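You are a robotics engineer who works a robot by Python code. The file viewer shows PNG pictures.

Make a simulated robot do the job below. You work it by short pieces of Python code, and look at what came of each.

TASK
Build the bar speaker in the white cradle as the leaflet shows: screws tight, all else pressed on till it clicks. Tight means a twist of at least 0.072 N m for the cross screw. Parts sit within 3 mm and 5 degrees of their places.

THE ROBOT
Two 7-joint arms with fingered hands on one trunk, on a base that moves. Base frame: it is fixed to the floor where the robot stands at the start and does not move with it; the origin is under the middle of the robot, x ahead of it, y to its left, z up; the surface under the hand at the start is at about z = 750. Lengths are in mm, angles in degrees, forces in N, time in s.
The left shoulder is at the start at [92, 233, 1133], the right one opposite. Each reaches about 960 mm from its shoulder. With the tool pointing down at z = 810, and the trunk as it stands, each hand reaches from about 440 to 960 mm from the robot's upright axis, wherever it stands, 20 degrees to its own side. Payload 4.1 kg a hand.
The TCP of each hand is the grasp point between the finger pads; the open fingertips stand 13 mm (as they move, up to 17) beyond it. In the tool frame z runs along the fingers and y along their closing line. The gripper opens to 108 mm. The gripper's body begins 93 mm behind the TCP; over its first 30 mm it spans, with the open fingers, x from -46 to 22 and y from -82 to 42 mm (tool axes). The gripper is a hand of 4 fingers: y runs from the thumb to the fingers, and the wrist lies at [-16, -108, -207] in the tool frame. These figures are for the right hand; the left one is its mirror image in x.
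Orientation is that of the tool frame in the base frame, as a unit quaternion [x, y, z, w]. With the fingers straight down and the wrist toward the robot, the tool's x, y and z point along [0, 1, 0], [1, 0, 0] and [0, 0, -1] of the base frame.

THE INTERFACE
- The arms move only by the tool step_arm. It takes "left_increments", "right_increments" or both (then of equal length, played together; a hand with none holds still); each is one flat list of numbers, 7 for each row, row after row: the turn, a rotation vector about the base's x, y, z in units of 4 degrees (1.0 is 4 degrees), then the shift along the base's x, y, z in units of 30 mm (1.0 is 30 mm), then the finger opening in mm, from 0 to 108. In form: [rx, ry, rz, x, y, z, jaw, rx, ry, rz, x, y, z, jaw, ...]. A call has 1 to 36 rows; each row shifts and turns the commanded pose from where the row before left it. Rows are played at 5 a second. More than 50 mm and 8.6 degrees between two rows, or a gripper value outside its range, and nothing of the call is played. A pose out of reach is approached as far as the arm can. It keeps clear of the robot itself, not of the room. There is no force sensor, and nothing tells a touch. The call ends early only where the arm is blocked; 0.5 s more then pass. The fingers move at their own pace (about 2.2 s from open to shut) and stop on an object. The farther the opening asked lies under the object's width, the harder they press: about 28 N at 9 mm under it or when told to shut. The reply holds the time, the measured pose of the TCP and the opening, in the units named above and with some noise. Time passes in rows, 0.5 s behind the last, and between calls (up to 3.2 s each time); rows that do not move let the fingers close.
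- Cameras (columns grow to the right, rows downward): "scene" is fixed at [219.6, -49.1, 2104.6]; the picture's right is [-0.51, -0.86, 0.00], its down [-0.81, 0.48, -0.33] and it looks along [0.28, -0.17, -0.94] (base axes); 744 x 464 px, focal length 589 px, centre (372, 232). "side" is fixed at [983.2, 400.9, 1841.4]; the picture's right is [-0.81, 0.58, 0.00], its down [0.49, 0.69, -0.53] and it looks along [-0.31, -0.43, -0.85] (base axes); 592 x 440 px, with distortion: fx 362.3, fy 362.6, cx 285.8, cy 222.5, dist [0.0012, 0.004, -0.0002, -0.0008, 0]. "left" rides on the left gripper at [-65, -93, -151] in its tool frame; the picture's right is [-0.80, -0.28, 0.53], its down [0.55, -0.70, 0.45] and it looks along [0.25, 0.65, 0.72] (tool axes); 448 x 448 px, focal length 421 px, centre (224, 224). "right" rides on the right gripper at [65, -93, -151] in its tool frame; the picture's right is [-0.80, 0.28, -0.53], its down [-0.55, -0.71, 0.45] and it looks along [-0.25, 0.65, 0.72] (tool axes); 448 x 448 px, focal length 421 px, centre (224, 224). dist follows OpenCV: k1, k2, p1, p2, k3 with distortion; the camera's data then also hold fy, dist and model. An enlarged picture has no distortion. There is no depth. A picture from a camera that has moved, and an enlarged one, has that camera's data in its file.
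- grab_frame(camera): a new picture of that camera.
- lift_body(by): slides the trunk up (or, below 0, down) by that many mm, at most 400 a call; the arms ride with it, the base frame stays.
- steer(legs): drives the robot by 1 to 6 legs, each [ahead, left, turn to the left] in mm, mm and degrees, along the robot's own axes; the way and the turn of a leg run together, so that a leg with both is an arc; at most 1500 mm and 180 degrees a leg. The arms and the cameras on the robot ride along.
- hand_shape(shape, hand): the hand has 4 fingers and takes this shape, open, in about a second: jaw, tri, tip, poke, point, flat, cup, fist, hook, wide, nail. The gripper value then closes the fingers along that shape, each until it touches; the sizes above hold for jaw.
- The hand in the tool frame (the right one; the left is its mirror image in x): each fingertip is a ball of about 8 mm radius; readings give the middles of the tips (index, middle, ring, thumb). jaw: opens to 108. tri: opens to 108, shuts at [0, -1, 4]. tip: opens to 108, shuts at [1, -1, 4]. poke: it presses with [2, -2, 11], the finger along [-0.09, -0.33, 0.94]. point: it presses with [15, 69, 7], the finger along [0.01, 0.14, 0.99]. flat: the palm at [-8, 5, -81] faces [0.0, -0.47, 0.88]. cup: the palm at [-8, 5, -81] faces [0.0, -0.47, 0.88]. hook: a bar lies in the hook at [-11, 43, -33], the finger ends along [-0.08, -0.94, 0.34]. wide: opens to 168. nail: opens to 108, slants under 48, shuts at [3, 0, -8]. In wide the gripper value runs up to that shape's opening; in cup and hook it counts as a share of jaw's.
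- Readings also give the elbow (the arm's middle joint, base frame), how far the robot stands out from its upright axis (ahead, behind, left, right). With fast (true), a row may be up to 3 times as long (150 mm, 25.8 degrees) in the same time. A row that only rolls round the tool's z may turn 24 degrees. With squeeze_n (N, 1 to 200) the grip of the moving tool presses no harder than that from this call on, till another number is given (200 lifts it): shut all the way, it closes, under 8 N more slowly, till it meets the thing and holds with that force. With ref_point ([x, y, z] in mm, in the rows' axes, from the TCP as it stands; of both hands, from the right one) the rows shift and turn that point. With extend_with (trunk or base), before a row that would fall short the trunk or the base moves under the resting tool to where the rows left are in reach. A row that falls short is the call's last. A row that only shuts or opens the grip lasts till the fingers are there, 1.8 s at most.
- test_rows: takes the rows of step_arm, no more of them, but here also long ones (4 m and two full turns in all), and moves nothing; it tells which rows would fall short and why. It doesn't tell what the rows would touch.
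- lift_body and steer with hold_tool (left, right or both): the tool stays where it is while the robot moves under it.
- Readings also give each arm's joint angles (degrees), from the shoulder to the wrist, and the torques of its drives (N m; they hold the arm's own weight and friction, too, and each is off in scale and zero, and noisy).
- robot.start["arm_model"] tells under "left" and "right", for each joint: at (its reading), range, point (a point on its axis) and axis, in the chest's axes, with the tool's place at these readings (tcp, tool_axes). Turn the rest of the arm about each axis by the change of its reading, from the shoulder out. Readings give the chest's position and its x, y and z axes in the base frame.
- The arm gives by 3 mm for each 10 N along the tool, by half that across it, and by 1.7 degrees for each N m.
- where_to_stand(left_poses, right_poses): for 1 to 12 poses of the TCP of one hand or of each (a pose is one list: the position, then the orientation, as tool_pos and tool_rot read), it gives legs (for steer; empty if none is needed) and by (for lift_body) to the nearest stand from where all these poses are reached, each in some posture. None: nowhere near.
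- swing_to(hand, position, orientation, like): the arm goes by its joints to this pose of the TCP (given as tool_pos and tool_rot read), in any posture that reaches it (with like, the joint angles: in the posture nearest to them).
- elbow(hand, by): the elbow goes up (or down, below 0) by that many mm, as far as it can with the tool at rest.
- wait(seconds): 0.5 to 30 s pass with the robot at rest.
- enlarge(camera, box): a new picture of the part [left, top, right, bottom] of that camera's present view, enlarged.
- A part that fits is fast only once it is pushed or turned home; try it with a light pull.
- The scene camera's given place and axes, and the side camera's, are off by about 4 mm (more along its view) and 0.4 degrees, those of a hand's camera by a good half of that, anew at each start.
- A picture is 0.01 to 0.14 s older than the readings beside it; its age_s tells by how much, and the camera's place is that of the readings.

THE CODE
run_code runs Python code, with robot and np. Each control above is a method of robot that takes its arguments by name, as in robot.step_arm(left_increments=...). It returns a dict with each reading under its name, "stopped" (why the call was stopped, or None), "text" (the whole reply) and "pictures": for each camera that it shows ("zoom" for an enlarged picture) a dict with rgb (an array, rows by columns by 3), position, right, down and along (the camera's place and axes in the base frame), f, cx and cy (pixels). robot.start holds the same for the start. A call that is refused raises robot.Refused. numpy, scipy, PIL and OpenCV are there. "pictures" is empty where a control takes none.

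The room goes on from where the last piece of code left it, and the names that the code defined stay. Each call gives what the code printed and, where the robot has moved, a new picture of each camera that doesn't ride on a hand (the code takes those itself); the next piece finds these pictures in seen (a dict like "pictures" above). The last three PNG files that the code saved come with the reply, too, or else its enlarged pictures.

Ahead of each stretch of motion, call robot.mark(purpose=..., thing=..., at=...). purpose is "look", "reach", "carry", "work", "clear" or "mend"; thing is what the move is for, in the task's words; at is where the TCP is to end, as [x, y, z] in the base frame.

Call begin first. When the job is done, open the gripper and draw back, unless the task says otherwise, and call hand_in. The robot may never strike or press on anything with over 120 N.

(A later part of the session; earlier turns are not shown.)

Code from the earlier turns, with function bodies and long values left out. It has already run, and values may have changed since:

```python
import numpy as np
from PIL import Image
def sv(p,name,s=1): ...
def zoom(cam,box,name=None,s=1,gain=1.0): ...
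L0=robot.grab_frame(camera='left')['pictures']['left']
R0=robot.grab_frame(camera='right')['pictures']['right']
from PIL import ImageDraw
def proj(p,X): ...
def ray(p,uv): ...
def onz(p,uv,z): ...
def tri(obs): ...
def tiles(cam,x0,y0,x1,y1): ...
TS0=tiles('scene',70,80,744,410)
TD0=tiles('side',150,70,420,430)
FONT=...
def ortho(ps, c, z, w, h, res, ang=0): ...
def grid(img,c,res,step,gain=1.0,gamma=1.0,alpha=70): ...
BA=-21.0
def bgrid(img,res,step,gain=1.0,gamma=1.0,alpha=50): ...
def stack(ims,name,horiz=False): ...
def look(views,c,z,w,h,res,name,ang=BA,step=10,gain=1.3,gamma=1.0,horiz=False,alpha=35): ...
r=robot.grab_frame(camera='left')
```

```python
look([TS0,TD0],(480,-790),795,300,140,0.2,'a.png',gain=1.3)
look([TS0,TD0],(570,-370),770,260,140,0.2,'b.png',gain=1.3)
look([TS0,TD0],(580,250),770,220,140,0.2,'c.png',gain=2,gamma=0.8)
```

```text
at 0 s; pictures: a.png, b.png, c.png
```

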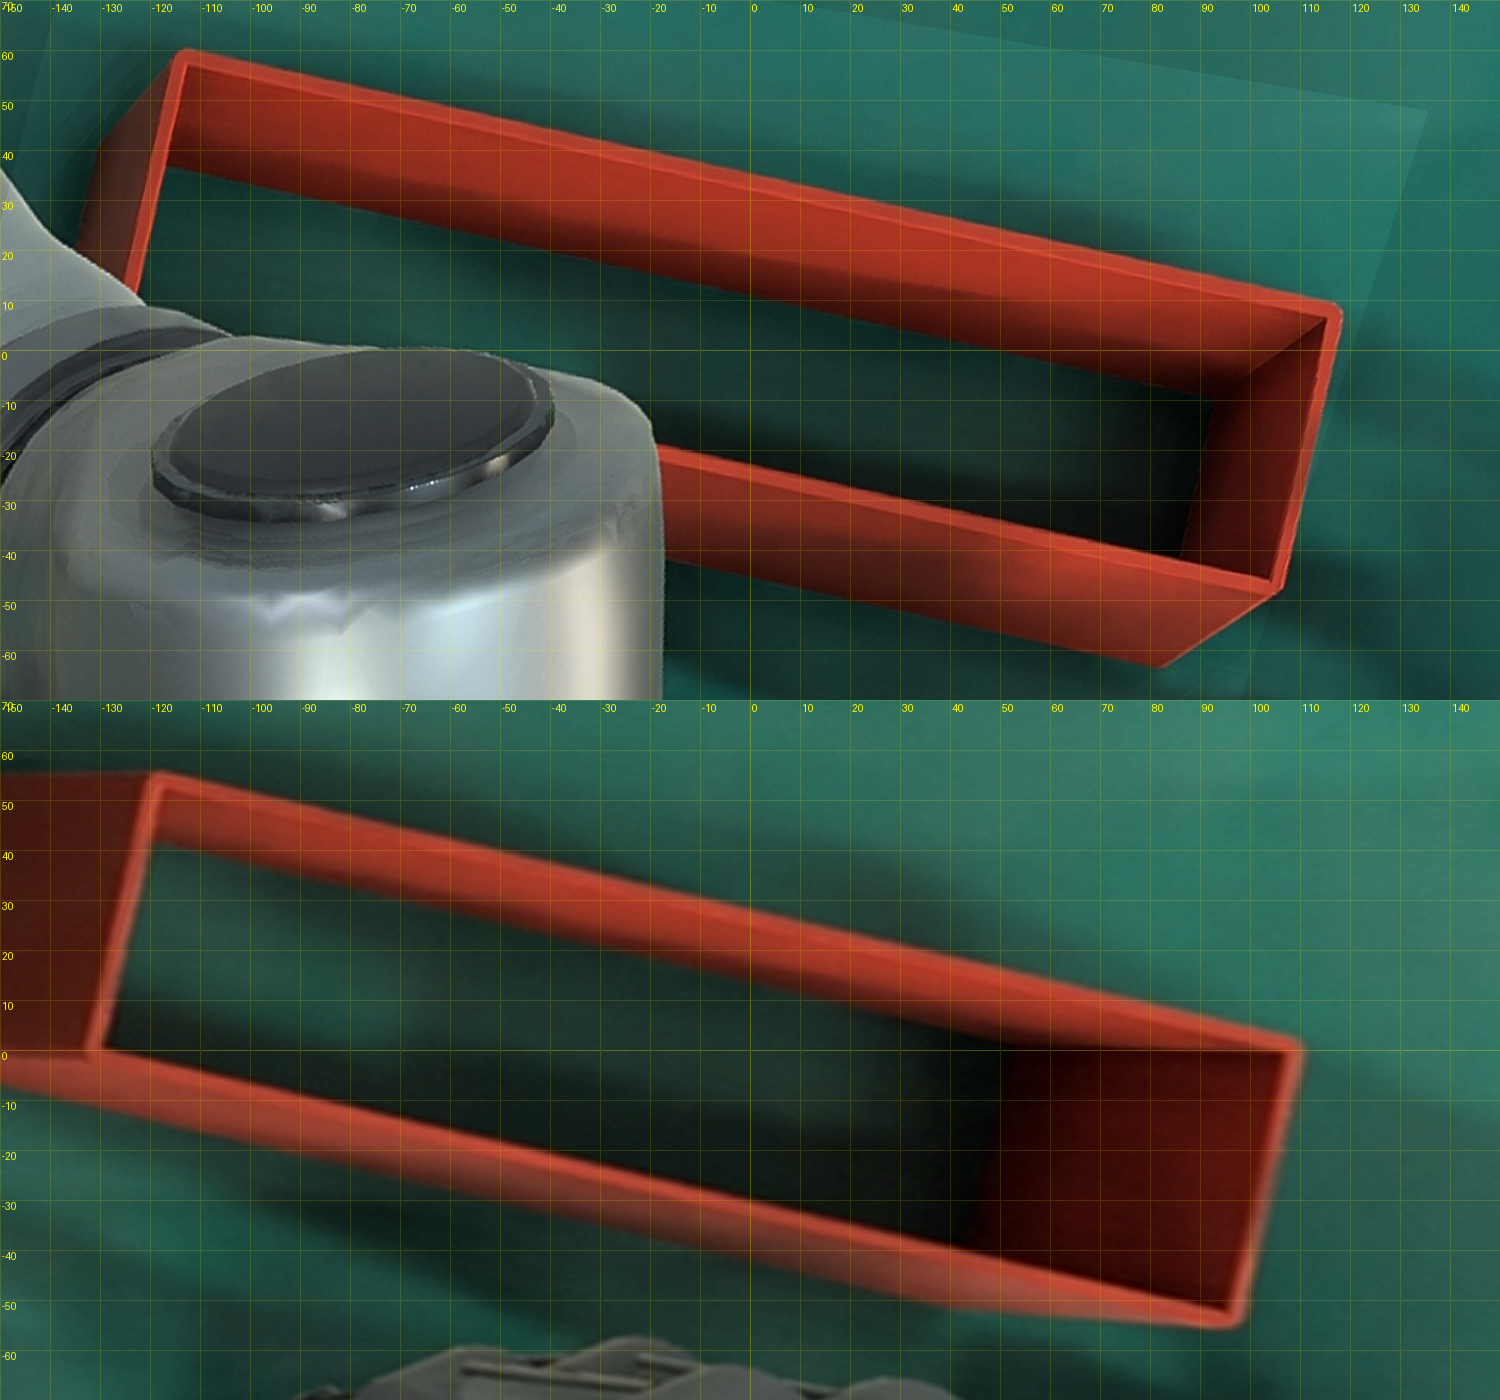

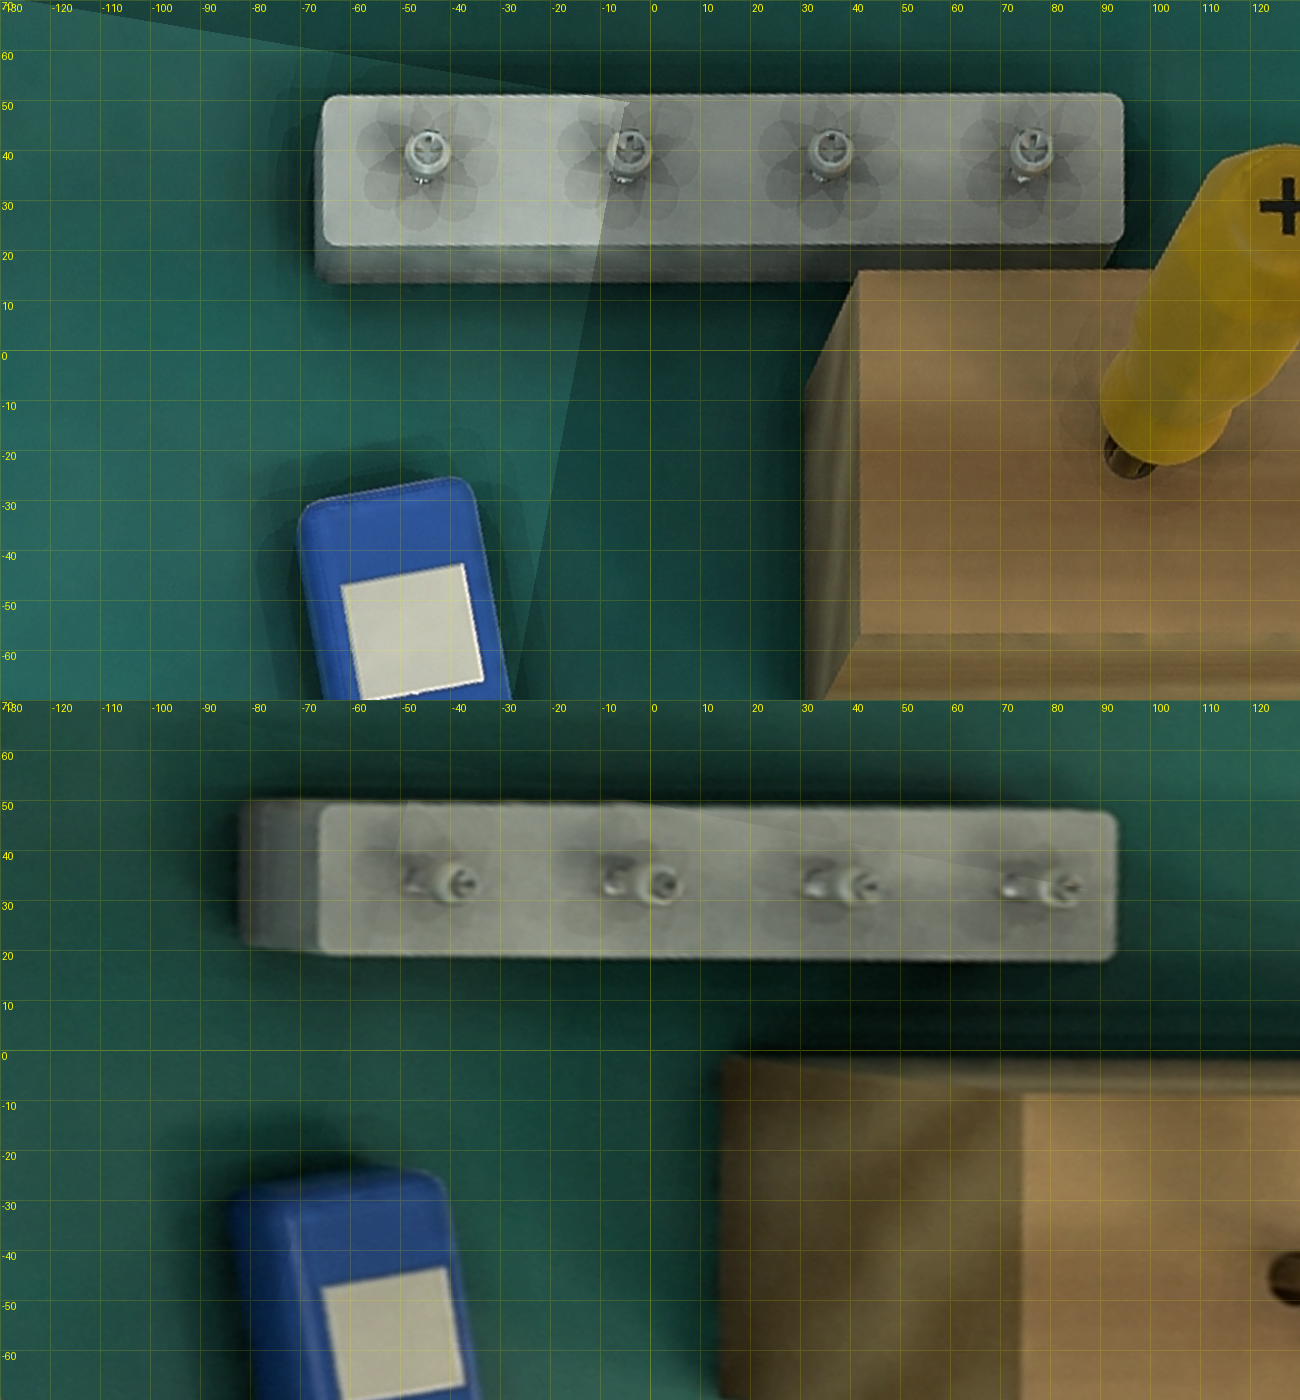

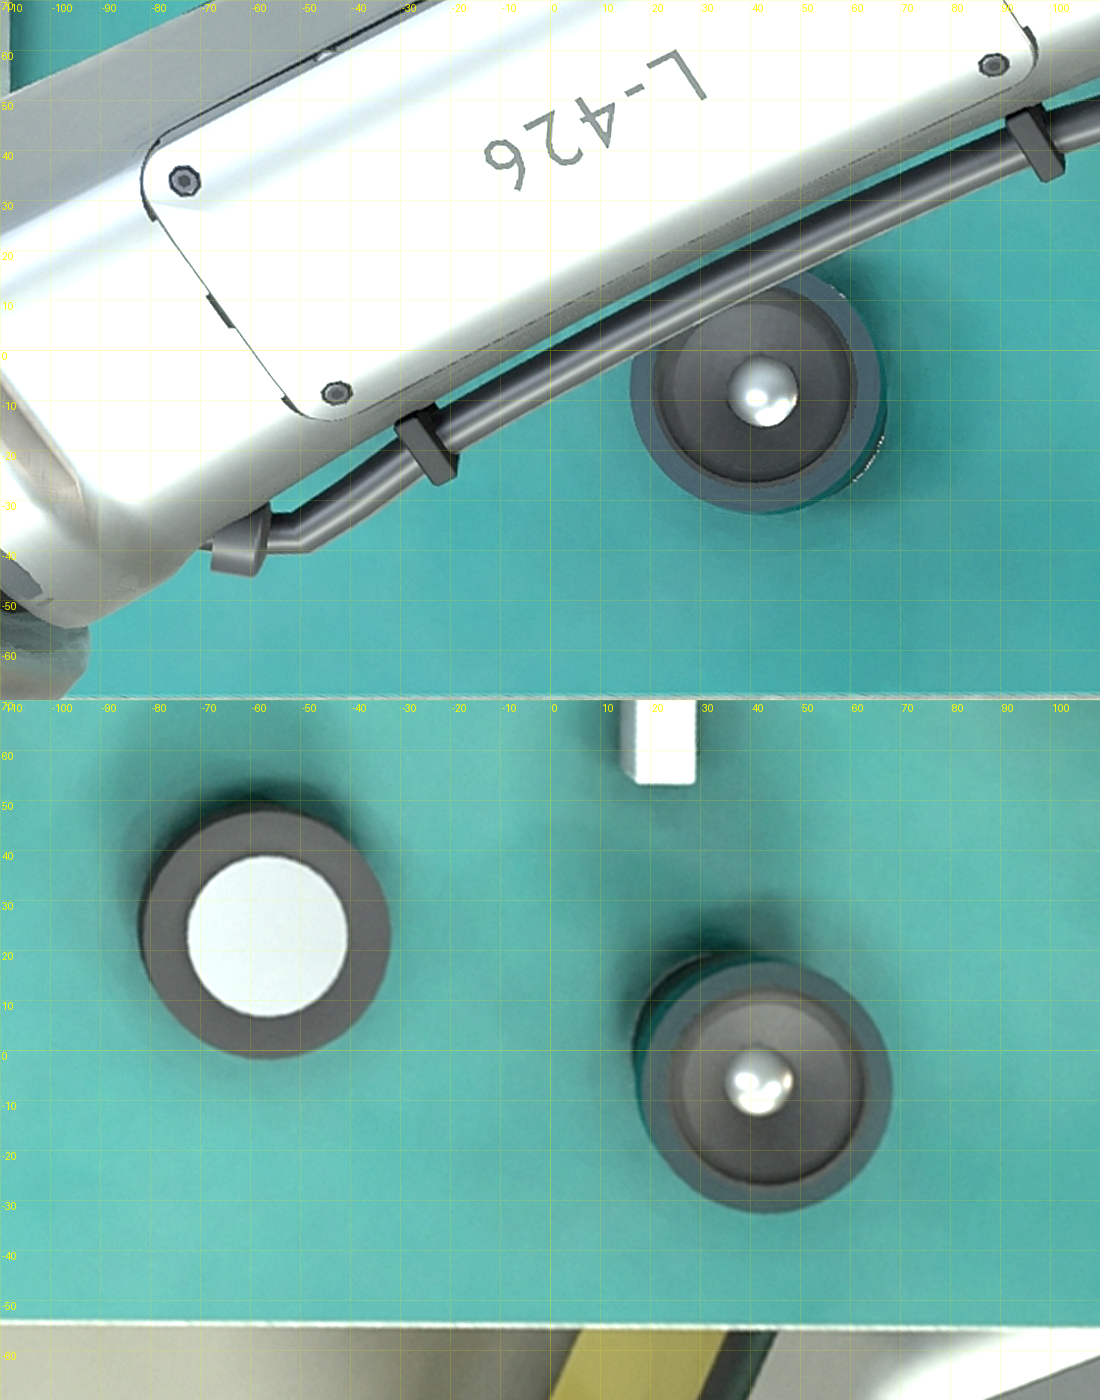

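```python
lib=r'''
import numpy as np, cv2
from PIL import Image, ImageDraw
from scipy.optimize import least_squares
from scipy.ndimage import gaussian_filter1d, map_coordinates
from scipy.spatial.transform import Rotation as Rot
np.set_printoptions(precision=2,suppress=True,linewidth=170)
try: CAL
except NameError: CAL={k:np.zeros(6) for k in ['scene','side','left','right']}
def rawR(p):
    if '_R' not in p:
        R=np.array([p['right'],p['down'],p['along']],float).T
        U,_,Vt=np.linalg.svd(R); p['_R']=U@Vt
    return p['_R']
def campose(p,cal=None):
    d=(cal or CAL)[p['cam']]
    R=rawR(p); C=p['position']+R@d[3:6]; R=R@Rot.from_rotvec(np.radians(d[:3])).as_matrix()
    e=p.get('adj')
    if e is not None:   # world-frame tweak of a hand picture: turn about 'pivot', then shift
        Q=Rot.from_rotvec(np.radians(e[:3])).as_matrix(); pv=p.get('pivot',p['position'])
        C=pv+Q@(C-pv)+e[3:6]; R=Q@R
    return C,R
def proj(p,X,cal=None,depth=False):
    C,R=campose(p,cal); c=(np.asarray(X,float)-C)@R
    z=np.where(c[...,2]>1,c[...,2],1e-3)
    uv=np.stack([p['f']*c[...,0]/z+p['cx'],p.get('fy',p['f'])*c[...,1]/z+p['cy']],-1)
    return (uv,c[...,2]) if depth else uv
def ray(p,uv):
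    C,R=campose(p); uv=np.asarray(uv,float)
    d=np.stack([(uv[...,0]-p['cx'])/p['f'],(uv[...,1]-p['cy'])/p.get('fy',p['f']),np.ones(uv.shape[:-1])],-1)@R.T
    return d/np.linalg.norm(d,axis=-1,keepdims=True)
def onz(p,uv,z):
    C,R=campose(p); d=ray(p,uv); return C+(z-C[2])/d[...,2:3]*d
def tri(obs):
    A=np.zeros((3,3));b=np.zeros(3)
    for p,uv in obs:
        d=ray(p,uv);M=np.eye(3)-np.outer(d,d);A+=M;b+=M@campose(p)[0]
    X=np.linalg.solve(A,b)
    return X,np.array([np.linalg.norm(np.cross(ray(p,uv),X-campose(p)[0])) for p,uv in obs])
def zoom(cam,box,name=None,s=1,gain=1.0,gamma=1.0):
    p=robot.enlarge(camera=cam,box=[int(round(b)) for b in box])['pictures']['zoom']; p['cam']=cam
    if name: show(p,name,s,gain,gamma)
    return p
def toim(p,s=1,gain=1.0,gamma=1.0):
    im=Image.fromarray((255*np.clip(p['rgb'].astype(float)*gain/255,0,1)**gamma).astype(np.uint8))
    return im.resize((int(im.width*s),int(im.height*s)),Image.LANCZOS) if s!=1 else im
def show(p,name,s=1,gain=1.0,gamma=1.0): toim(p,s,gain,gamma).save(name)
def grab(cam):
    p=robot.grab_frame(camera=cam)['pictures'][cam]; p['cam']=cam; return p
FULL={'scene':(744,464),'side':(592,440),'left':(448,448),'right':(448,448)}
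def shot(cam,X,margin=4,full=None,mag=6):
    """enlarged picture round the 3D points X"""
    f=full or grab(cam); uv=proj(f,np.atleast_2d(X)); FW,FH=FULL[cam]
    lo=np.clip(uv.min(0)-margin,0,[FW,FH]); hi=np.clip(uv.max(0)+margin,0,[FW,FH]); c=(lo+hi)/2
    k=min(1,max((hi-lo)[0]/FW,(hi-lo)[1]/FH,1/mag)); h=np.array([FW,FH])*k/2
    c=np.clip(c,h,np.array([FW,FH])-h)
    return zoom(cam,[*(c-h),*(c+h)])
# ---- models: list of (P,T) in the part frame; frame: x along the part (u), y across (v), z up
def circ(c,r,n=None,a0=0,a1=360):
    n=n or int(np.clip(r*3*(a1-a0)/360,14,70)); a=np.radians(np.linspace(a0,a1,n,endpoint=False))
    return np.hstack([np.array(c,float)+r*np.c_[np.cos(a),np.sin(a),0*a],np.c_[-np.sin(a),np.cos(a),0*a]])
def seg(a,b,n=None):
    a=np.array(a,float);b=np.array(b,float);L=np.linalg.norm(b-a); n=n or 12
    t=np.linspace(0,1,n)[:,None]; return np.hstack([a+(b-a)*t,np.tile((b-a)/L,(n,1))])
def rect(c,w,h,m=3,n=(40,14),sides='FRBL'):
    x,y,z=c;o=[]
    if 'F' in sides:o.append(seg((x-w/2+m,y-h/2,z),(x+w/2-m,y-h/2,z),n[0]))
    if 'R' in sides:o.append(seg((x+w/2,y-h/2+m,z),(x+w/2,y+h/2-m,z),n[1]))
    if 'B' in sides:o.append(seg((x+w/2-m,y+h/2,z),(x-w/2+m,y+h/2,z),n[0]))
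    if 'L' in sides:o.append(seg((x-w/2,y+h/2-m,z),(x-w/2,y-h/2+m,z),n[1]))
    return np.vstack(o)
def PR(yaw,tx=0,ty=0):
    """part axes; yaw = direction of the part's y from base x; tx,ty tilts about the part's own x,y"""
    return (Rot.from_euler('z',yaw-90,degrees=True)*Rot.from_rotvec(np.radians([tx,ty,0]))).as_matrix()
def place(M,pose):
    R=PR(*pose[3:6]); return np.hstack([M[:,:3]@R.T+pose[:3],M[:,3:6]@R.T])
def loc(pose,x): return np.asarray(x,float)@PR(*pose[3:6]).T+np.asarray(pose[:3],float)
def measure(view,W,Rmm,thr=4.0):
    """edge points near the world curve W; gives list of (pic, idx, q, n, strength)"""
    if isinstance(view,dict): view=[view]
    ms=[];uvs=[]
    for p in view:
        uv,z=proj(p,W[:,:3],depth=True);h,w=p['rgb'].shape[:2]
        m=np.minimum(np.minimum(uv[:,0],w-uv[:,0]),np.minimum(uv[:,1],h-uv[:,1]))-Rmm*p['f']/np.maximum(z,1)-3
        m[z<20]=-1; ms.append(np.where(m>0,m+p['f'],-1));uvs.append((uv,z))
    ms=np.array(ms);best=ms.argmax(0);out=[]
    for k,p in enumerate(view):
        idx=np.where((best==k)&(ms[k]>0))[0]
        if not len(idx):continue
        uv,z=uvs[k];uv=uv[idx];sc=p['f']/z[idx].mean()
        t=proj(p,W[idx,:3]+0.1*W[idx,3:6])-uv;t/=np.linalg.norm(t,axis=1,keepdims=True)+1e-9;n=np.c_[t[:,1],-t[:,0]]
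        Rp=max(Rmm*sc,1.6);s=np.arange(-np.ceil(Rp)-4,np.ceil(Rp)+4.01,0.5)
        if '_f' not in p:p['_f']=np.sqrt(p['rgb'].astype(np.float32)+4)*11
        pr=0
        for o in(-1.5,0,1.5):
            Q=(uv[:,None]+s[None,:,None]*n[:,None]+o*t[:,None]-0.5).astype(np.float32)
            pr=pr+cv2.remap(p['_f'],Q[...,0],Q[...,1],cv2.INTER_LINEAR,borderMode=cv2.BORDER_REPLICATE)/3
        g=np.linalg.norm(gaussian_filter1d(pr,1.8,axis=1,order=1,mode='nearest'),axis=2)*2
        pk=np.zeros_like(g,bool);pk[:,1:-1]=(g[:,1:-1]>=g[:,:-2])&(g[:,1:-1]>g[:,2:]);pk&=(np.abs(s)<=Rp)
        sc_=g*pk*np.exp(-0.5*(s/Rp)**2);j=np.clip(sc_.argmax(1),1,len(s)-2);r=np.arange(len(idx))
        a,b,c=g[r,j-1],g[r,j],g[r,j+1];ds=np.clip(0.5*(a-c)/np.minimum(a-2*b+c,-1e-6),-1,1)*0.5
        ok=(sc_.max(1)>0)&(b>thr)
        if ok.any():out.append((p,idx[ok],(uv+(s[j]+ds)[:,None]*n)[ok],n[ok],b[ok]))
    return out
def resid(meas,W,cal=None):
    o=[np.zeros(0)]
    for p,idx,q,n,b in meas:
        uv,z=proj(p,W[idx,:3],cal,True);o.append(((uv-q)*n).sum(1)*z/p['f'])
    return np.concatenate(o)
def fit(fn,x0,views,free=None,Rs=(3,1.5,0.8,0.6),thr=4.0,prior=None,verbose=True,fs=0.12):
    """fn(x,k) gives the world curve for view k"""
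    x=np.array(x0,float);x0=x.copy();free=list(range(len(x))) if free is None else list(free)
    for R in Rs:
        ms=[measure(v,fn(x,k),R,thr) for k,v in enumerate(views)]
        def f(y):
            xx=x.copy();xx[free]=y
            r=[resid(m,fn(xx,k)) for k,m in enumerate(ms)]
            r.append((y-x0[free])*(0.003 if prior is None else 0.1/np.array(prior)[free]))
            return np.concatenate(r)
        s=least_squares(f,x[free],loss='cauchy',f_scale=max(fs,R/6),x_scale=1.0,diff_step=None,max_nfev=25);x[free]=s.x
    rs=[resid(m,fn(x,k)) for k,m in enumerate(ms)]
    if verbose:print(x,'inliers',[(int((np.abs(r)<0.3).sum()),len(fn(x,k)),round(float(np.median(np.abs(r))),2) if len(r) else None) for k,r in enumerate(rs)])
    return x,ms
def fitpose(M,pose,views,free=(0,1,2,3),**k):
    pose=list(pose)+[0]*(6-len(pose))
    return fit(lambda x,i:place(M[i] if isinstance(M,list) else M,x),pose,views,free,**k)[0]
def overlay(p,W,s=2,gain=1.3,gamma=0.9,crop=True,col=(255,0,255),mg=30,size=None):
    if not isinstance(p,dict):
        p=max(p,key=lambda q:((proj(q,W[:,:3])>0)&(proj(q,W[:,:3])<q['rgb'].shape[1::-1])).all(1).sum())
    uv=proj(p,W[:,:3]);h,w=p['rgb'].shape[:2]
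    lo=np.clip(uv.min(0)-mg,0,[w-8,h-8]).astype(int) if crop else np.zeros(2,int);hi=np.clip(uv.max(0)+mg,lo+8,[w,h]).astype(int) if crop else np.array([w,h])
    if size:s=size/max(hi-lo)
    im=toim({'rgb':p['rgb'][lo[1]:hi[1],lo[0]:hi[0]]},s,gain,gamma);d=ImageDraw.Draw(im)
    for u,v in (uv-lo)*s:d.rectangle([u-1,v-1,u,v],fill=col)
    return im
'''
open('lib.py','w').write(lib); exec(lib)
for p in TS0:p['cam']='scene'
for p in TD0:p['cam']='side'
L0['cam']='left';R0['cam']='right'
def B(c,u,v,ang=BA):
    a=np.radians(ang);return np.array([c[0]+v*np.cos(a)+u*np.sin(a),c[1]+v*np.sin(a)-u*np.cos(a)])
# manual points: (centre,z,(u,v) scene,(u,v) side)
MP=[((755,163),755,(-54.5,29.6),(-29.0,14.6)),((755,163),755,(-54.4,-7.6),(-29.2,-22.8)),((755,163),755,(26,-7.4),(51.8,-23.6)),
((520,-74),765,(-121.9,-28.5),(-124.1,-26.3)),((520,-74),765,(-140.8,-44.1),(-144.5,-40.6)),
((365,-400),758,(46,-37.2),(44.2,-42.8)),((365,-400),758,(96.2,-21),(102,-32.4)),((365,-400),758,(-55.8,37.2),(-57.6,33.4)),((365,-400),758,(-141,37.2),(-142.4,34.2)),
((225,-670),755,(-37.6,24.3),(-42.1,17.4)),((225,-670),755,(36,-20.3),(30.4,-27.6)),
((615,-895),760,(104.7,4.9),(101,-4.8)),((615,-895),760,(-45.5,-13.2),(-47.8,-21.2)),
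((480,-790),795,(-112.6,57.5),(-117.8,53)),((480,-790),795,(104,-46),(95.6,-52.4)),
((570,-370),770,(-37.3,-42.8),(-40.7,-43.6)),((570,-370),770,(-61.6,-47.2),(-65.4,-48)),((580,250),770,(41,-7.5),(43.2,-7.2)),((665,-103),770,(-31.8,11.7),(-30.6,11.3))]
pS=TS0[0];pD=TD0[0]
OBS=[(proj(pS,[*B(c,*a),z]),proj(pD,[*B(c,*b),z])) for c,z,a,b in MP]
for a,b in OBS: print(*tri([(pS,a),(pD,b)]))
```

```text
[785.72 194.32 795.29] [1.7 1.7]
[752.11 207.28 794.86] [1.65 1.65]
[723.83 134.59 795.69] [1.26 1.26]
[538.15  50.14 760.95] [0.2 0.2]
[530.97  73.65 758.32] [0.25 0.25]
[ 312.04 -426.45  760.86] [2.72 2.72]
[ 308.25 -475.12  772.14] [2.99 2.99]
[ 418.34 -359.22  759.32] [2. 2.]
[ 449.15 -280.18  759.01] [1.59 1.59]
[ 258.91 -639.21  757.01] [3.86 3.86]
[ 190.83 -691.58  756.66] [4.29 4.29]
[ 577.69 -986.55  765.22] [4.22 4.22]
[ 615.17 -841.78  764.61] [3.42 3.42]
[ 572.35 -703.38  794.04] [2.82 2.82]
[ 397.33 -867.22  793.83] [4.21 4.21]
[ 543.3  -319.37  767.3 ] [1.21 1.21]
[ 547.95 -295.04  766.88] [1.33 1.33]
[558.18 213.3  772.03] [0.81 0.81]
[686.87 -77.61 771.59] [0.17 0.17]
at 0 s; pictures: none, as the robot has not moved
```

```python
def f(x):
    cal=dict(CAL);cal['scene']=x[:6];cal['side']=x[6:12];X=x[12:].reshape(-1,3)
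    r=[(proj(pS,X,cal)-np.array([o[0] for o in OBS])).ravel()*0.4/0.2,(proj(pD,X,cal)-np.array([o[1] for o in OBS])).ravel()*0.6/0.25]
    sg=np.array([.25,.25,.25,2.5,2.5,5]);r+=[x[:6]/sg,x[6:12]/sg]
    return np.concatenate(r)
x0=np.r_[np.zeros(12),np.array([tri([(pS,a),(pD,b)])[0] for a,b in OBS]).ravel()]
s=least_squares(f,x0);print(s.x[:12],s.cost);CAL['scene']=s.x[:6];CAL['side']=s.x[6:12]
for a,b in OBS: print(*tri([(pS,a),(pD,b)]))
HL0=[zoom('left',[200,320,340,448]),zoom('left',[330,300,448,420]),zoom('left',[180,230,330,350]),zoom('left',[330,200,448,310])]
HR0=[zoom('right',[0,165,120,285]),zoom('right',[330,348,448,448]),zoom('right',[80,235,180,335]),zoom('right',[0,40,120,160])]
stack([toim(p,1.6,2,0.8) for p in HL0[:2]],'a.png',True)
stack([toim(p,1.6,1.5,0.9) for p in HR0[:2]],'b.png',True)
```

```text
[ 0.02  0.06  0.36  0.36 -0.4   1.57  0.11 -0.13 -0.23  0.54  0.14 -1.48] 3.270375094634508
[786.56 191.68 797.88] [0.03 0.03]
[752.97 204.64 797.98] [0.01 0.01]
[724.69 132.07 798.24] [0.01 0.01]
[539.28  48.02 764.75] [0.05 0.05]
[532.17  71.51 762.44] [0.04 0.04]
[ 312.72 -428.35  762.67] [0.02 0.02]
[ 308.78 -477.22  773.5 ] [0.07 0.07]
[ 418.93 -361.47  760.64] [0.01 0.01]
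[ 449.84 -282.32  760.72] [0.04 0.04]
[ 259.06 -641.97  757.29] [0.05 0.05]
[ 190.94 -694.22  757.08] [0. 0.]
[ 577.7  -996.23  758.83] [0.09 0.09]
[ 615.46 -849.64  759.35] [0.03 0.03]
[ 572.53 -709.22  790.6 ] [0.14 0.14]
[ 396.79 -873.52  790.4 ] [0.06 0.06]
[ 543.82 -322.13  767.63] [0.15 0.15]
[ 548.49 -297.73  767.38] [0.09 0.09]
[559.58 210.78 777.27] [0.01 0.01]
[687.61 -80.22 772.5 ] [0.05 0.05]
at 0 s; pictures: a.png, b.png
```

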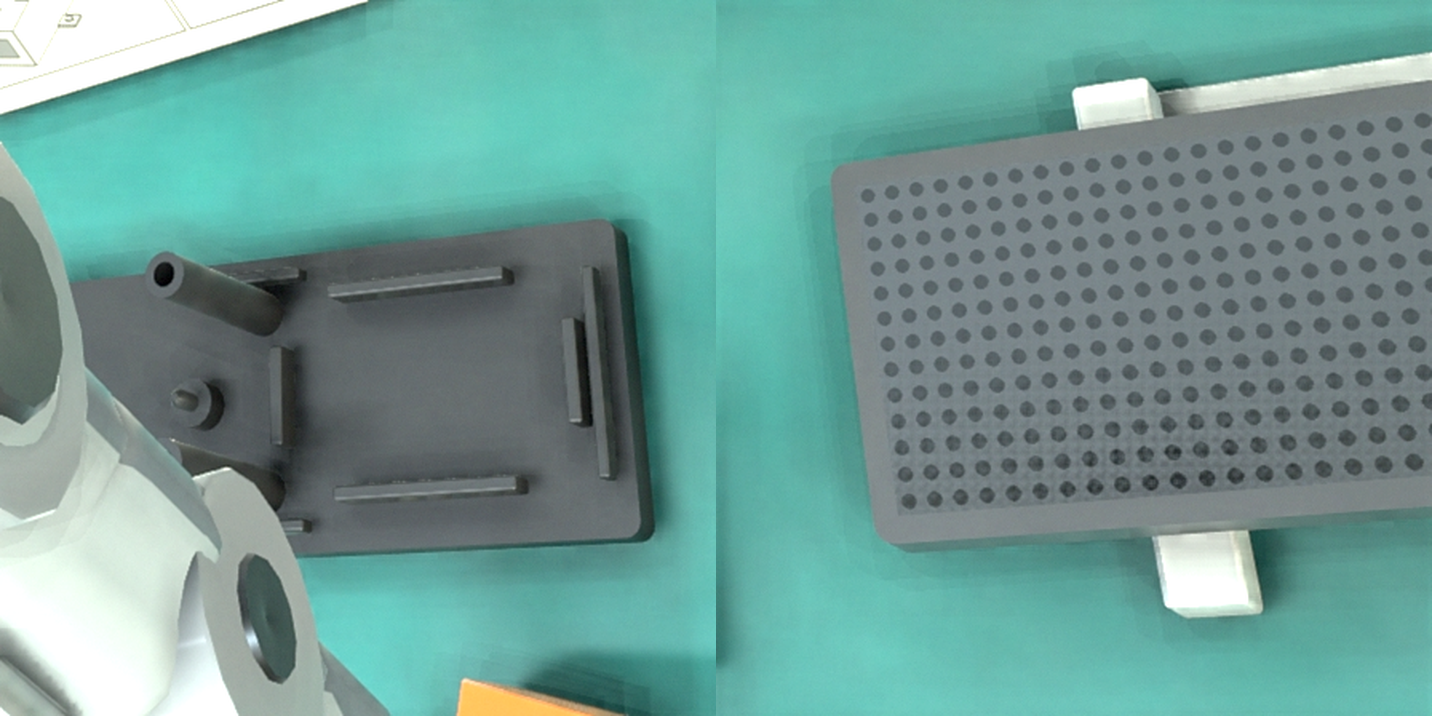

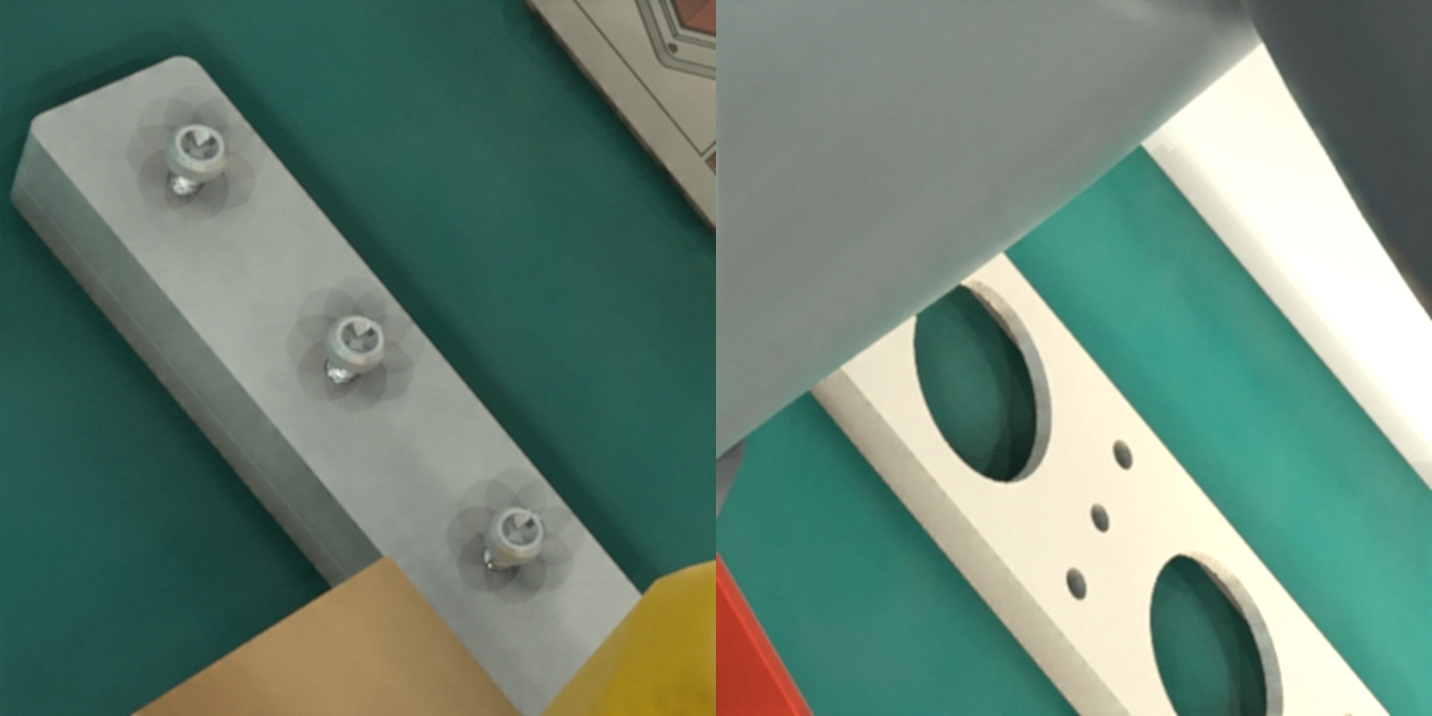

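```python
print(onz(HL0[0],np.array([163,273])/1.6,798), 'exp',np.array([724.69,132.07])+np.array([786.56,191.68])-[752.97,204.64])
for uv in [(1123-716,454),(1100-716,517),(1076-716,583)]: print(onz(HR0[1],np.array(uv)/1.6,759))
print('exp',B((615.46,-849.64),0,36),B((615.46,-849.64),0,18),(615.46,-849.64))
def m_back(hp=42):
    return np.vstack([rect((0,0,0),240,60,5)]+[circ((a,b,hp),r,16) for a in(-39,39) for b in(-18,18) for r in(2.5,)])
def m_cradle(w=241.2,h=61.2,t=8,dz=4):
    return np.vstack([rect((0,0,0),w,h,3),rect((0,0,0),w+2*t,h+2*t,3),rect((0,0,-dz),298,110,12)])
def m_baffle(r1=24.8,r2=21.9,r3=3.0):
    return np.vstack([rect((0,0,0),240,60,5),circ((-78,0,0),r1),circ((78,0,0),r1),circ((0,0,0),r2)]+[circ((a,b,0),r3) for a in(-39,39) for b in(-18,18)])
def m_clamp(r1=20.8,r3=3.1):
    return np.vstack([rect((0,0,0),240,60,5)]+[circ((a,0,0),r1) for a in(-78,0,78)]+[circ((a,b,0),r3) for a in(-39,39) for b in(-18,0,18)]+[circ((a,0,0),r3) for a in(-111,111)])
P={}
x,_=fit(lambda x,k:place(m_back(x[6]),x),[*B((752.97,204.64),39,18),756,-21,0,0,42],[TS0,TD0],[0,1,2,3,6]);P['back']=x
x,_=fit(lambda x,k:place(m_cradle(*x[6:]),x),[*B((539.28,48.02),120.6,30.6),764.7,-21,0,0,241.2,61.2,8,4],[TS0,TD0],[0,1,2,3,6,7,8,9],Rs=(2,1,.7));P['cradle']=x
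x,_=fit(lambda x,k:place(m_baffle(*x[6:]),x),[225,-668.1,757.2,-27.5,0,0,24.8,21.9,3],[TS0,TD0],[0,1,2,3,6,7,8],Rs=(2,1,.7));P['baffle']=x
x,_=fit(lambda x,k:place(m_clamp(*x[6:]),x),[*B((615.46,-849.64),39,18),759,-21,0,0,20.8,3.1],[TS0,TD0],[0,1,2,3,6,7],Rs=(2,1,.7));P['clamp']=x
x,_=fit(lambda x,k:place(np.vstack([rect((0,0,0),x[6],x[7],4),rect((0,0,0),x[6]-2*x[8],x[7]-2*x[8],4)]),x),[484.66,-791.4,790.5,-33.5,0,0,238,58,2.5],[TS0,TD0],[0,1,2,3,6,7,8],Rs=(1.5,1,.7));P['housing']=x
x,_=fit(lambda x,k:place(rect((0,0,0),x[6],x[7],4),x),[*B((570,-370),14.5,36.2),772,-21,0,0,160,30],[TS0,TD0],[0,1,2,3,6,7],Rs=(3,1.5,1,.7));P['bar']=x
x,_=fit(lambda x,k:place(rect((0,0,0),x[6],x[7],4),x),[*B((665,-103),-7,2),769,-21,0,0,240,60],[TS0,TD0],[0,1,2,3,6,7],Rs=(2,1.5,1,.7));P['grille']=x
```

```text
[765.5  123.01 798.  ] exp [758.28 119.11]
[ 648.18 -869.15  759.  ]
[ 631.32 -862.47  759.  ]
[ 614.46 -855.82  759.  ]
exp [ 649.07 -862.54] [ 632.26 -856.09] (615.46, -849.64)
[755.47 161.87 755.37 -21.16   0.     0.    42.78] inliers [(124, 172, 0.03), (123, 172, 0.21)]
[524.38 -75.49 764.98 -21.17   0.     0.   241.28  61.44   7.77   4.2 ] inliers [(275, 324, 0.04), (186, 324, 0.07)]
[ 224.95 -668.12  757.15  -27.82    0.      0.     24.73   21.72    2.84] inliers [(270, 369, 0.08), (298, 369, 0.13)]
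Traceback (most recent call last):
  File "code14", line 17, in <module>
    x,_=fit(lambda x,k:place(m_clamp(*x[6:]),x),[*B((615.46,-849.64),39,18),759,-21,0,0,20.8,3.1],[TS0,TD0],[0,1,2,3,6,7],Rs=(2,1,.7));P['clamp']=x
        ~~~^^^^^^^^^^^^^^^^^^^^^^^^^^^^^^^^^^^^^^^^^^^^^^^^^^^^^^^^^^^^^^^^^^^^^^^^^^^^^^^^^^^^^^^^^^^^^^^^^^^^^^^^^^^^^^^^^^^^^^^^^^^
IndexError: index 403 is out of bounds for axis 0 with size 403
at 0 s; pictures: none, as the robot has not moved
```

```python
def m_baffle(r1=24.75,r2=21.75,r3=2.85):
    return np.vstack([rect((0,0,0),240,60,5),circ((-78,0,0),r1,60),circ((78,0,0),r1,60),circ((0,0,0),r2,60)]+[circ((a,b,0),r3,14) for a in(-39,39) for b in(-18,18)])
def m_clamp(r1=20.8,r3=3.):
    return np.vstack([rect((0,0,0),240,60,5)]+[circ((a,0,0),r1,60) for a in(-78,0,78)]+[circ((a,b,0),r3,14) for a in(-39,39) for b in(-18,0,18)]+[circ((a,0,0),r3,14) for a in(-111,111)])
def m_housing(w=238,h=58,t=2.5): return np.vstack([rect((0,0,0),w,h,4),rect((0,0,0),w-2*t,h-2*t,4)])
x,_=fit(lambda x,k:place(m_clamp(*x[6:]),x),[*B((615.46,-849.64),39,18),759,-21,0,0,20.8,3.1],[TS0,TD0],[0,1,2,3,6,7],Rs=(2,1,.7));P['clamp']=x
x,_=fit(lambda x,k:place(m_housing(*x[6:]),x),[484.66,-791.4,790.5,-33.5,0,0,238,58,2.5],[TS0,TD0],[0,1,2,3,6,7,8],Rs=(1.5,1,.7));P['housing']=x
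x,_=fit(lambda x,k:place(rect((0,0,0),x[6],x[7],4),x),[*B((570,-370),14.5,36.2),772,-21,0,0,160,30],[TS0,TD0],[0,1,2,3,6,7],Rs=(3,1.5,1,.7));P['bar']=x
x,_=fit(lambda x,k:place(rect((0,0,0),x[6],x[7],4),x),[*B((665,-103),-7,2),769,-21,0,0,240,60],[TS0,TD0],[0,1,2,3,6,7],Rs=(2,1.5,1,.7));P['grille']=x
stack([overlay(HL0[0],place(m_back(42.5),P['back']),1.5,2,crop=False),overlay(HL0[1],place(rect((0,0,0),240,60,4),P['grille']),1.5,2,crop=False)],'a.png',True)
stack([overlay(HR0[0],place(rect((0,0,0),160,30,4),P['bar']),1.5,1.5,crop=False),overlay(HR0[1],place(m_clamp(),P['clamp']),1.5,1.2,crop=False)],'b.png',True)
```

```text
[ 618.05 -892.79  759.08  -21.3     0.      0.     20.78    2.82] inliers [(385, 400, 0.07), (180, 400, 0.22)]
[ 484.26 -791.7   790.26  -33.92    0.      0.    240.88   60.44    3.4 ] inliers [(156, 216, 0.1), (156, 216, 0.12)]
[ 597.66 -398.67  770.12  -21.2     0.      0.    160.12   30.12] inliers [(107, 108, 0.04), (69, 108, 0.1)]
[ 671.1  -100.65  766.53  -21.18    0.      0.    239.04   60.09] inliers [(87, 108, 0.02), (47, 108, 0.06)]
at 0 s; pictures: a.png, b.png
```

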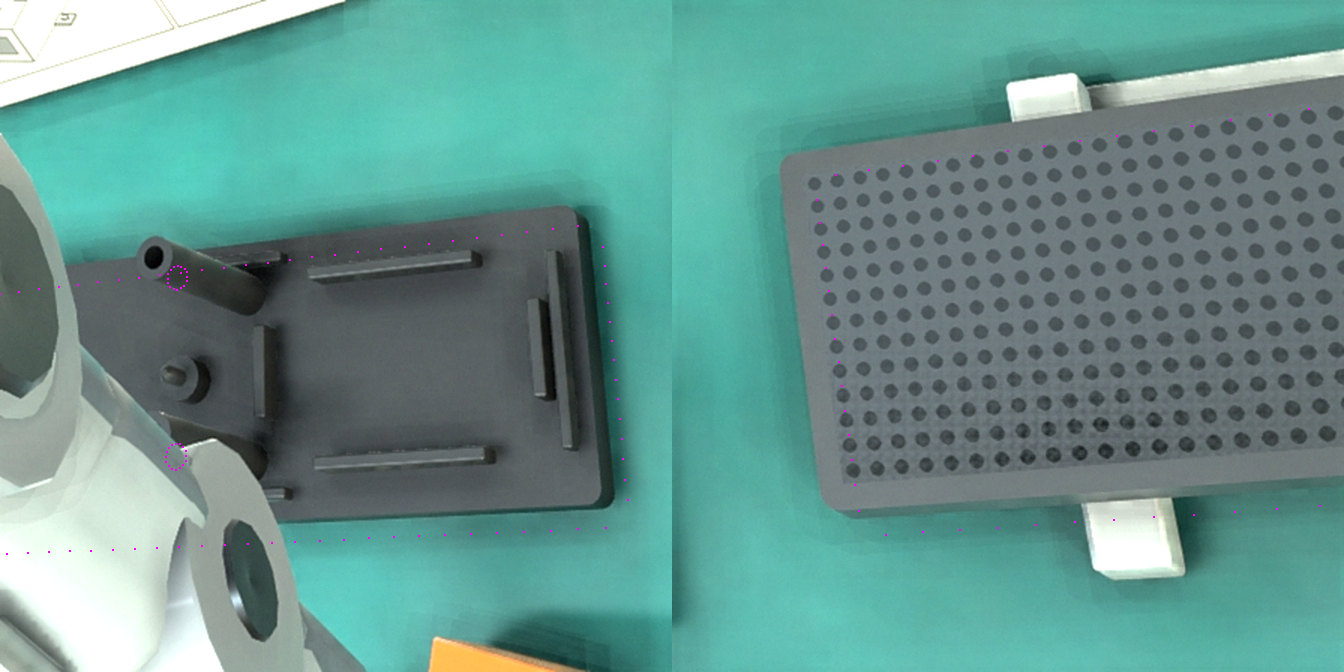

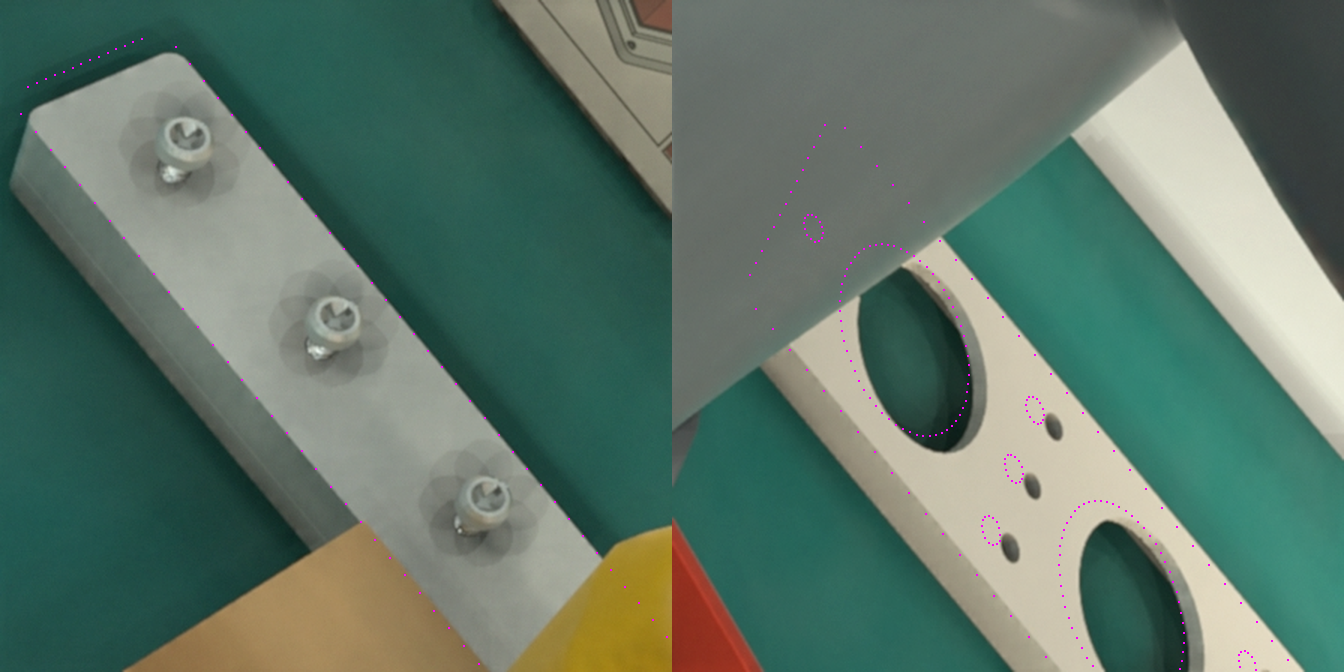

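```python
G=[grab('left') for i in range(12)]+HL0
Ps=np.array([g['position'] for g in G]);Rs=Rot.from_matrix([rawR(g) for g in G]);m=Rs.mean()
print(Ps.mean(0),Ps.std(0),np.degrees((Rs*m.inv()).as_rotvec()).std(0)*100)
print(Ps[:5])
print([m for m in dir(robot) if not m.startswith('_')])
r=robot.test_rows(left_increments=[0,0,0,0,0,-1,100]);print(r)
```

```text
[ 582.   -60.5 1186.5] [0. 0. 0.] [0. 0. 0.]
[[ 582.   -60.5 1186.5]
 [ 582.   -60.5 1186.5]
 [ 582.   -60.5 1186.5]
 [ 582.   -60.5 1186.5]
 [ 582.   -60.5 1186.5]]
['Refused', 'start']
{'stopped': None, 'text': 'every row is in reach\nleft fingertips at the last pose, as now bent (base frame): [[734.0, -3.0, 1002.0], [734.0, 16.0, 1002.0], [735.0, 34.0, 1006.0], [612.0, 13.0, 1004.0]]', 'every row is in reach': '', 'left fingertips at the last pose, as now bent (base frame)': [[734.0, -3.0, 1002.0], [734.0, 16.0, 1002.0], [735.0, 34.0, 1006.0], [612.0, 13.0, 1004.0]], 'pictures': {}}
at 0 s; pictures: scene, side
```

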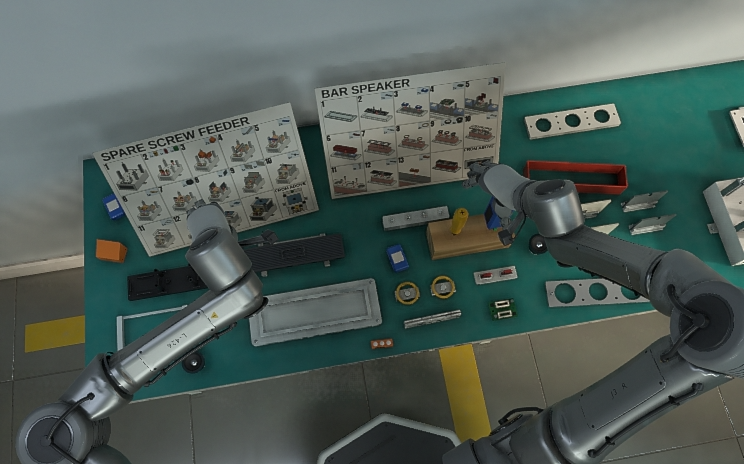

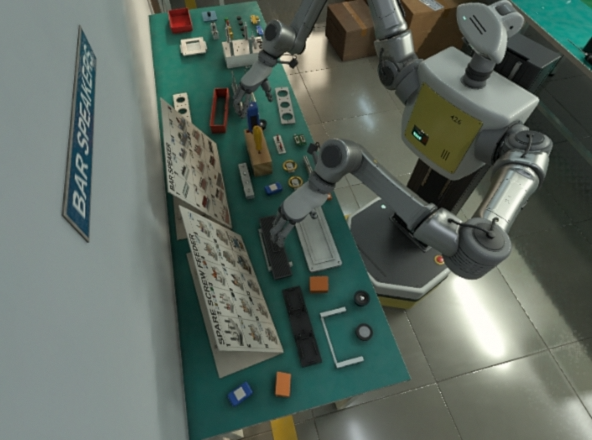

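```python
S0=robot.start['pictures']['scene'];S0['cam']='scene';D0=robot.start['pictures']['side'];D0['cam']='side'
def zp(cam,box,s=2):  # pixel in a saved 2x zoom -> pixel in the full picture
    FW,FH=FULL[cam];w=box[2]-box[0];h=box[3]-box[1];k=min(FW/w,FH/h);cx=(box[0]+box[2])/2;cy=(box[1]+box[3])/2
    return lambda u,v:np.array([cx+(u/s-FW/2)/k,cy+(v/s-FH/2)/k])
a=zp('scene',[90,100,320,260]);b=zp('side',[200,200,420,420]);c=zp('side',[140,0,330,200]);d=zp('scene',[490,60,744,330])
print('spare TL',tri([(S0,a(91,306)),(D0,b(222,607))]))
print('spare TR',tri([(S0,a(1238,15)),(D0,b(62,22))]))
print('spare BL',tri([(S0,a(425,908)),(D0,b(485,614))]))
print('spare foot L',onz(D0,b(226,717),750))
print('bar TL',tri([(S0,d(13,98)),(D0,c(292,850))]))
print('bar TR',tri([(S0,d(668,8)),(D0,c(260,433))]))
print('bar BL',onz(S0,d(72,478),752),'BR',onz(D0,c(510,638),752))
e=zp('scene',[420,185,540,262]);g=zp('side',[225,95,300,180])
print('yellow top',tri([(S0,e(530,332)),(D0,g(528,342))]))
print('yellow hole',tri([(S0,e(428,585)),(D0,g(561,605))]))
print('block FL top',tri([(S0,e(200,798)),(D0,g(688,692))]),'BL',tri([(S0,e(127,458)),(D0,g(498,729))]),'FL bottom',tri([(S0,e(167,903)),(D0,g(693,819))]))
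AM=robot.start['arm_model']
def fk(h,q,all=False):
    m=AM[h];R=np.eye(3);t=np.zeros(3);pts=[];axs=[]
    for i in range(7):
        a=np.array(m['axis'][i]);a=a/np.linalg.norm(a);p=np.array(m['point'][i])
        pts.append(R@p+t);axs.append(R@a)
        Q=Rot.from_rotvec(a*np.radians(q[i]-m['at'][i])).as_matrix()
        t=R@(p-Q@p)+t;R=R@Q
    X=R@np.array(m['tcp'])+t;T=R@np.array(m['tool_axes']).T
    return (X,T,np.array(pts),np.array(axs)) if all else (X,T)
def TR(yaw,pitch=0,roll=0):
    """tool pointing down, tool y toward base direction yaw; pitch about tool x, roll about tool y"""
    a=np.radians(yaw);y=np.array([np.cos(a),np.sin(a),0]);z=np.array([0,0,-1.]);x=np.cross(y,z)
    return np.c_[x,y,z]@Rot.from_rotvec(np.radians([pitch,roll,0])).as_matrix()
def ik(h,X,T,stand=(0,0,0),cz=1113.4,q0=None,tries=1):
    Rz=Rot.from_euler('z',stand[2],degrees=True).as_matrix();Xc=Rz.T@(np.array(X,float)-[stand[0],stand[1],cz])-[3.8,0,0];Tc=Rz.T@T
    rg=np.array(AM[h]['range']);mid=rg.mean(1);half=(rg[:,1]-rg[:,0])/2;best=None
    for k in range(tries):
        q=np.array(q0 if q0 is not None else AM[h]['at'],float) if k==0 else mid+half*np.random.uniform(-.7,.7,7)
        def f(q):
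            x,t=fk(h,q);return np.r_[x-Xc,200*Rot.from_matrix(t@Tc.T).as_rotvec(),0.3*((q-mid)/half)**3]
        s=least_squares(f,np.clip(q,rg[:,0]+.1,rg[:,1]-.1),bounds=(rg[:,0],rg[:,1]),max_nfev=60)
        if best is None or s.cost<best.cost:best=s
    q=best.x;return q,np.linalg.norm(best.fun[:6]),np.min(np.minimum(q-rg[:,0],rg[:,1]-q))
for nm,h,X,yaw in [('back','left',(755,163,775),-21),('cradle','left',(524,-75,785),-21),('cradle','right',(524,-75,785),-21),('cradle hi','right',(524,-75,1020),-21),('bat1','right',(535,-306,775),-100),('bat1','right',(535,-306,775),80),('bat1','left',(535,-306,775),-100),('pcb','right',(305,-452,775),-21),('housing','right',(484,-792,790),-34),('baffle','right',(225,-668,775),-28),('clamp','right',(618,-893,775),-21),('button','right',(382,-171,775),-21),('button','left',(382,-171,775),-21),('bat2','left',(1008,220,775),-90)]:
    print(nm,h,*ik(h,X,TR(yaw),tries=3))
```

```text
spare TL (array([ 996.28,  160.74, 1006.98]), array([1.42, 1.42]))
spare TR (array([ 889.75, -247.32, 1010.24]), array([2.6, 2.6]))
spare BL (array([847.85, 199.07, 745.61]), array([0.31, 0.31]))
spare foot L [1036.1  151.5  750. ]
bar TL (array([ 886.6 , -532.94,  784.47]), array([29.85, 29.85]))
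bar TR (array([ 688.71, -981.7 ,  820.1 ]), array([22.88, 22.88]))
bar BL [ 635.87 -440.45  752.  ] BR [ 595.02 -635.27  752.  ]
yellow top (array([ 507.38, -443.11,  942.66]), array([0.56, 0.56]))
yellow hole (array([ 505.4 , -440.09,  815.78]), array([0.38, 0.38]))
block FL top (array([ 491.49, -378.63,  815.74]), array([0.37, 0.37])) BL (array([ 556.77, -404.29,  814.94]), array([0.25, 0.25])) FL bottom (array([ 491.55, -379.34,  744.11]), array([0.38, 0.38]))
back left [ 57.78  44.45 -64.83  89.89  47.49 -54.43  42.3 ] 2.083044639498683e-05 54.107619113795465
cradle left [ 69.77  28.65 -88.58 120.01  29.08 -80.53  92.33] 0.000489864235423483 23.98818833085336
cradle right [ 77.12  40.99 -99.72 131.11  38.47 -95.94 134.34] 0.0006125378794940811 12.893533878560191
cradle hi right [-66.   147.    81.25 138.8   69.26 -70.06 119.75] 63.40257218458318 1.4210854715202004e-14
bat1 right [  30.55  -18.44   17.16   96.51  -65.74 -112.41   70.56] 0.0004980799159008882 2.5887654473997372
bat1 right [ 55.02  77.9  -80.81  93.48 -49.95  44.71 101.17] 0.0007043792810234521 50.517347794732984
bat1 left [ 82.31   0.02 -80.26  69.04  93.2  -46.15 -21.19] 0.0037944931749100443 23.01866933937849
pcb right [-10.45 115.04 -61.63 144.   -22.14 -48.47 135.27] 0.0009157624835145219 2.842170943040401e-14
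housing right [  5.5   97.62 -41.22  86.82  64.91 -25.67  54.88] 0.00028290113773676926 49.37551086497801
baffle right [-13.75 126.78 -62.28 127.01 140.74  30.56 -12.32] 0.00087770951968406 16.988171649959597
clamp right [ 46.99  65.85 -38.61  20.83  91.07 -40.61 -23.53] 34.105283045752486 18.83368736510491
button right [   0.33    4.74  -11.    144.    164.    115.   -157.76] 42.635427538036936 2.842170943040401e-14
button left [  84.13    8.43 -102.42  124.11   33.54  -89.77  121.26] 0.00042368685034538004 19.88647087407864
bat2 left [ 74.77  21.57 -45.47  20.92  90.6  -52.92 -86.19] 148.78950802203366 18.91798555821359
at 0 s; pictures: none, as the robot has not moved
```

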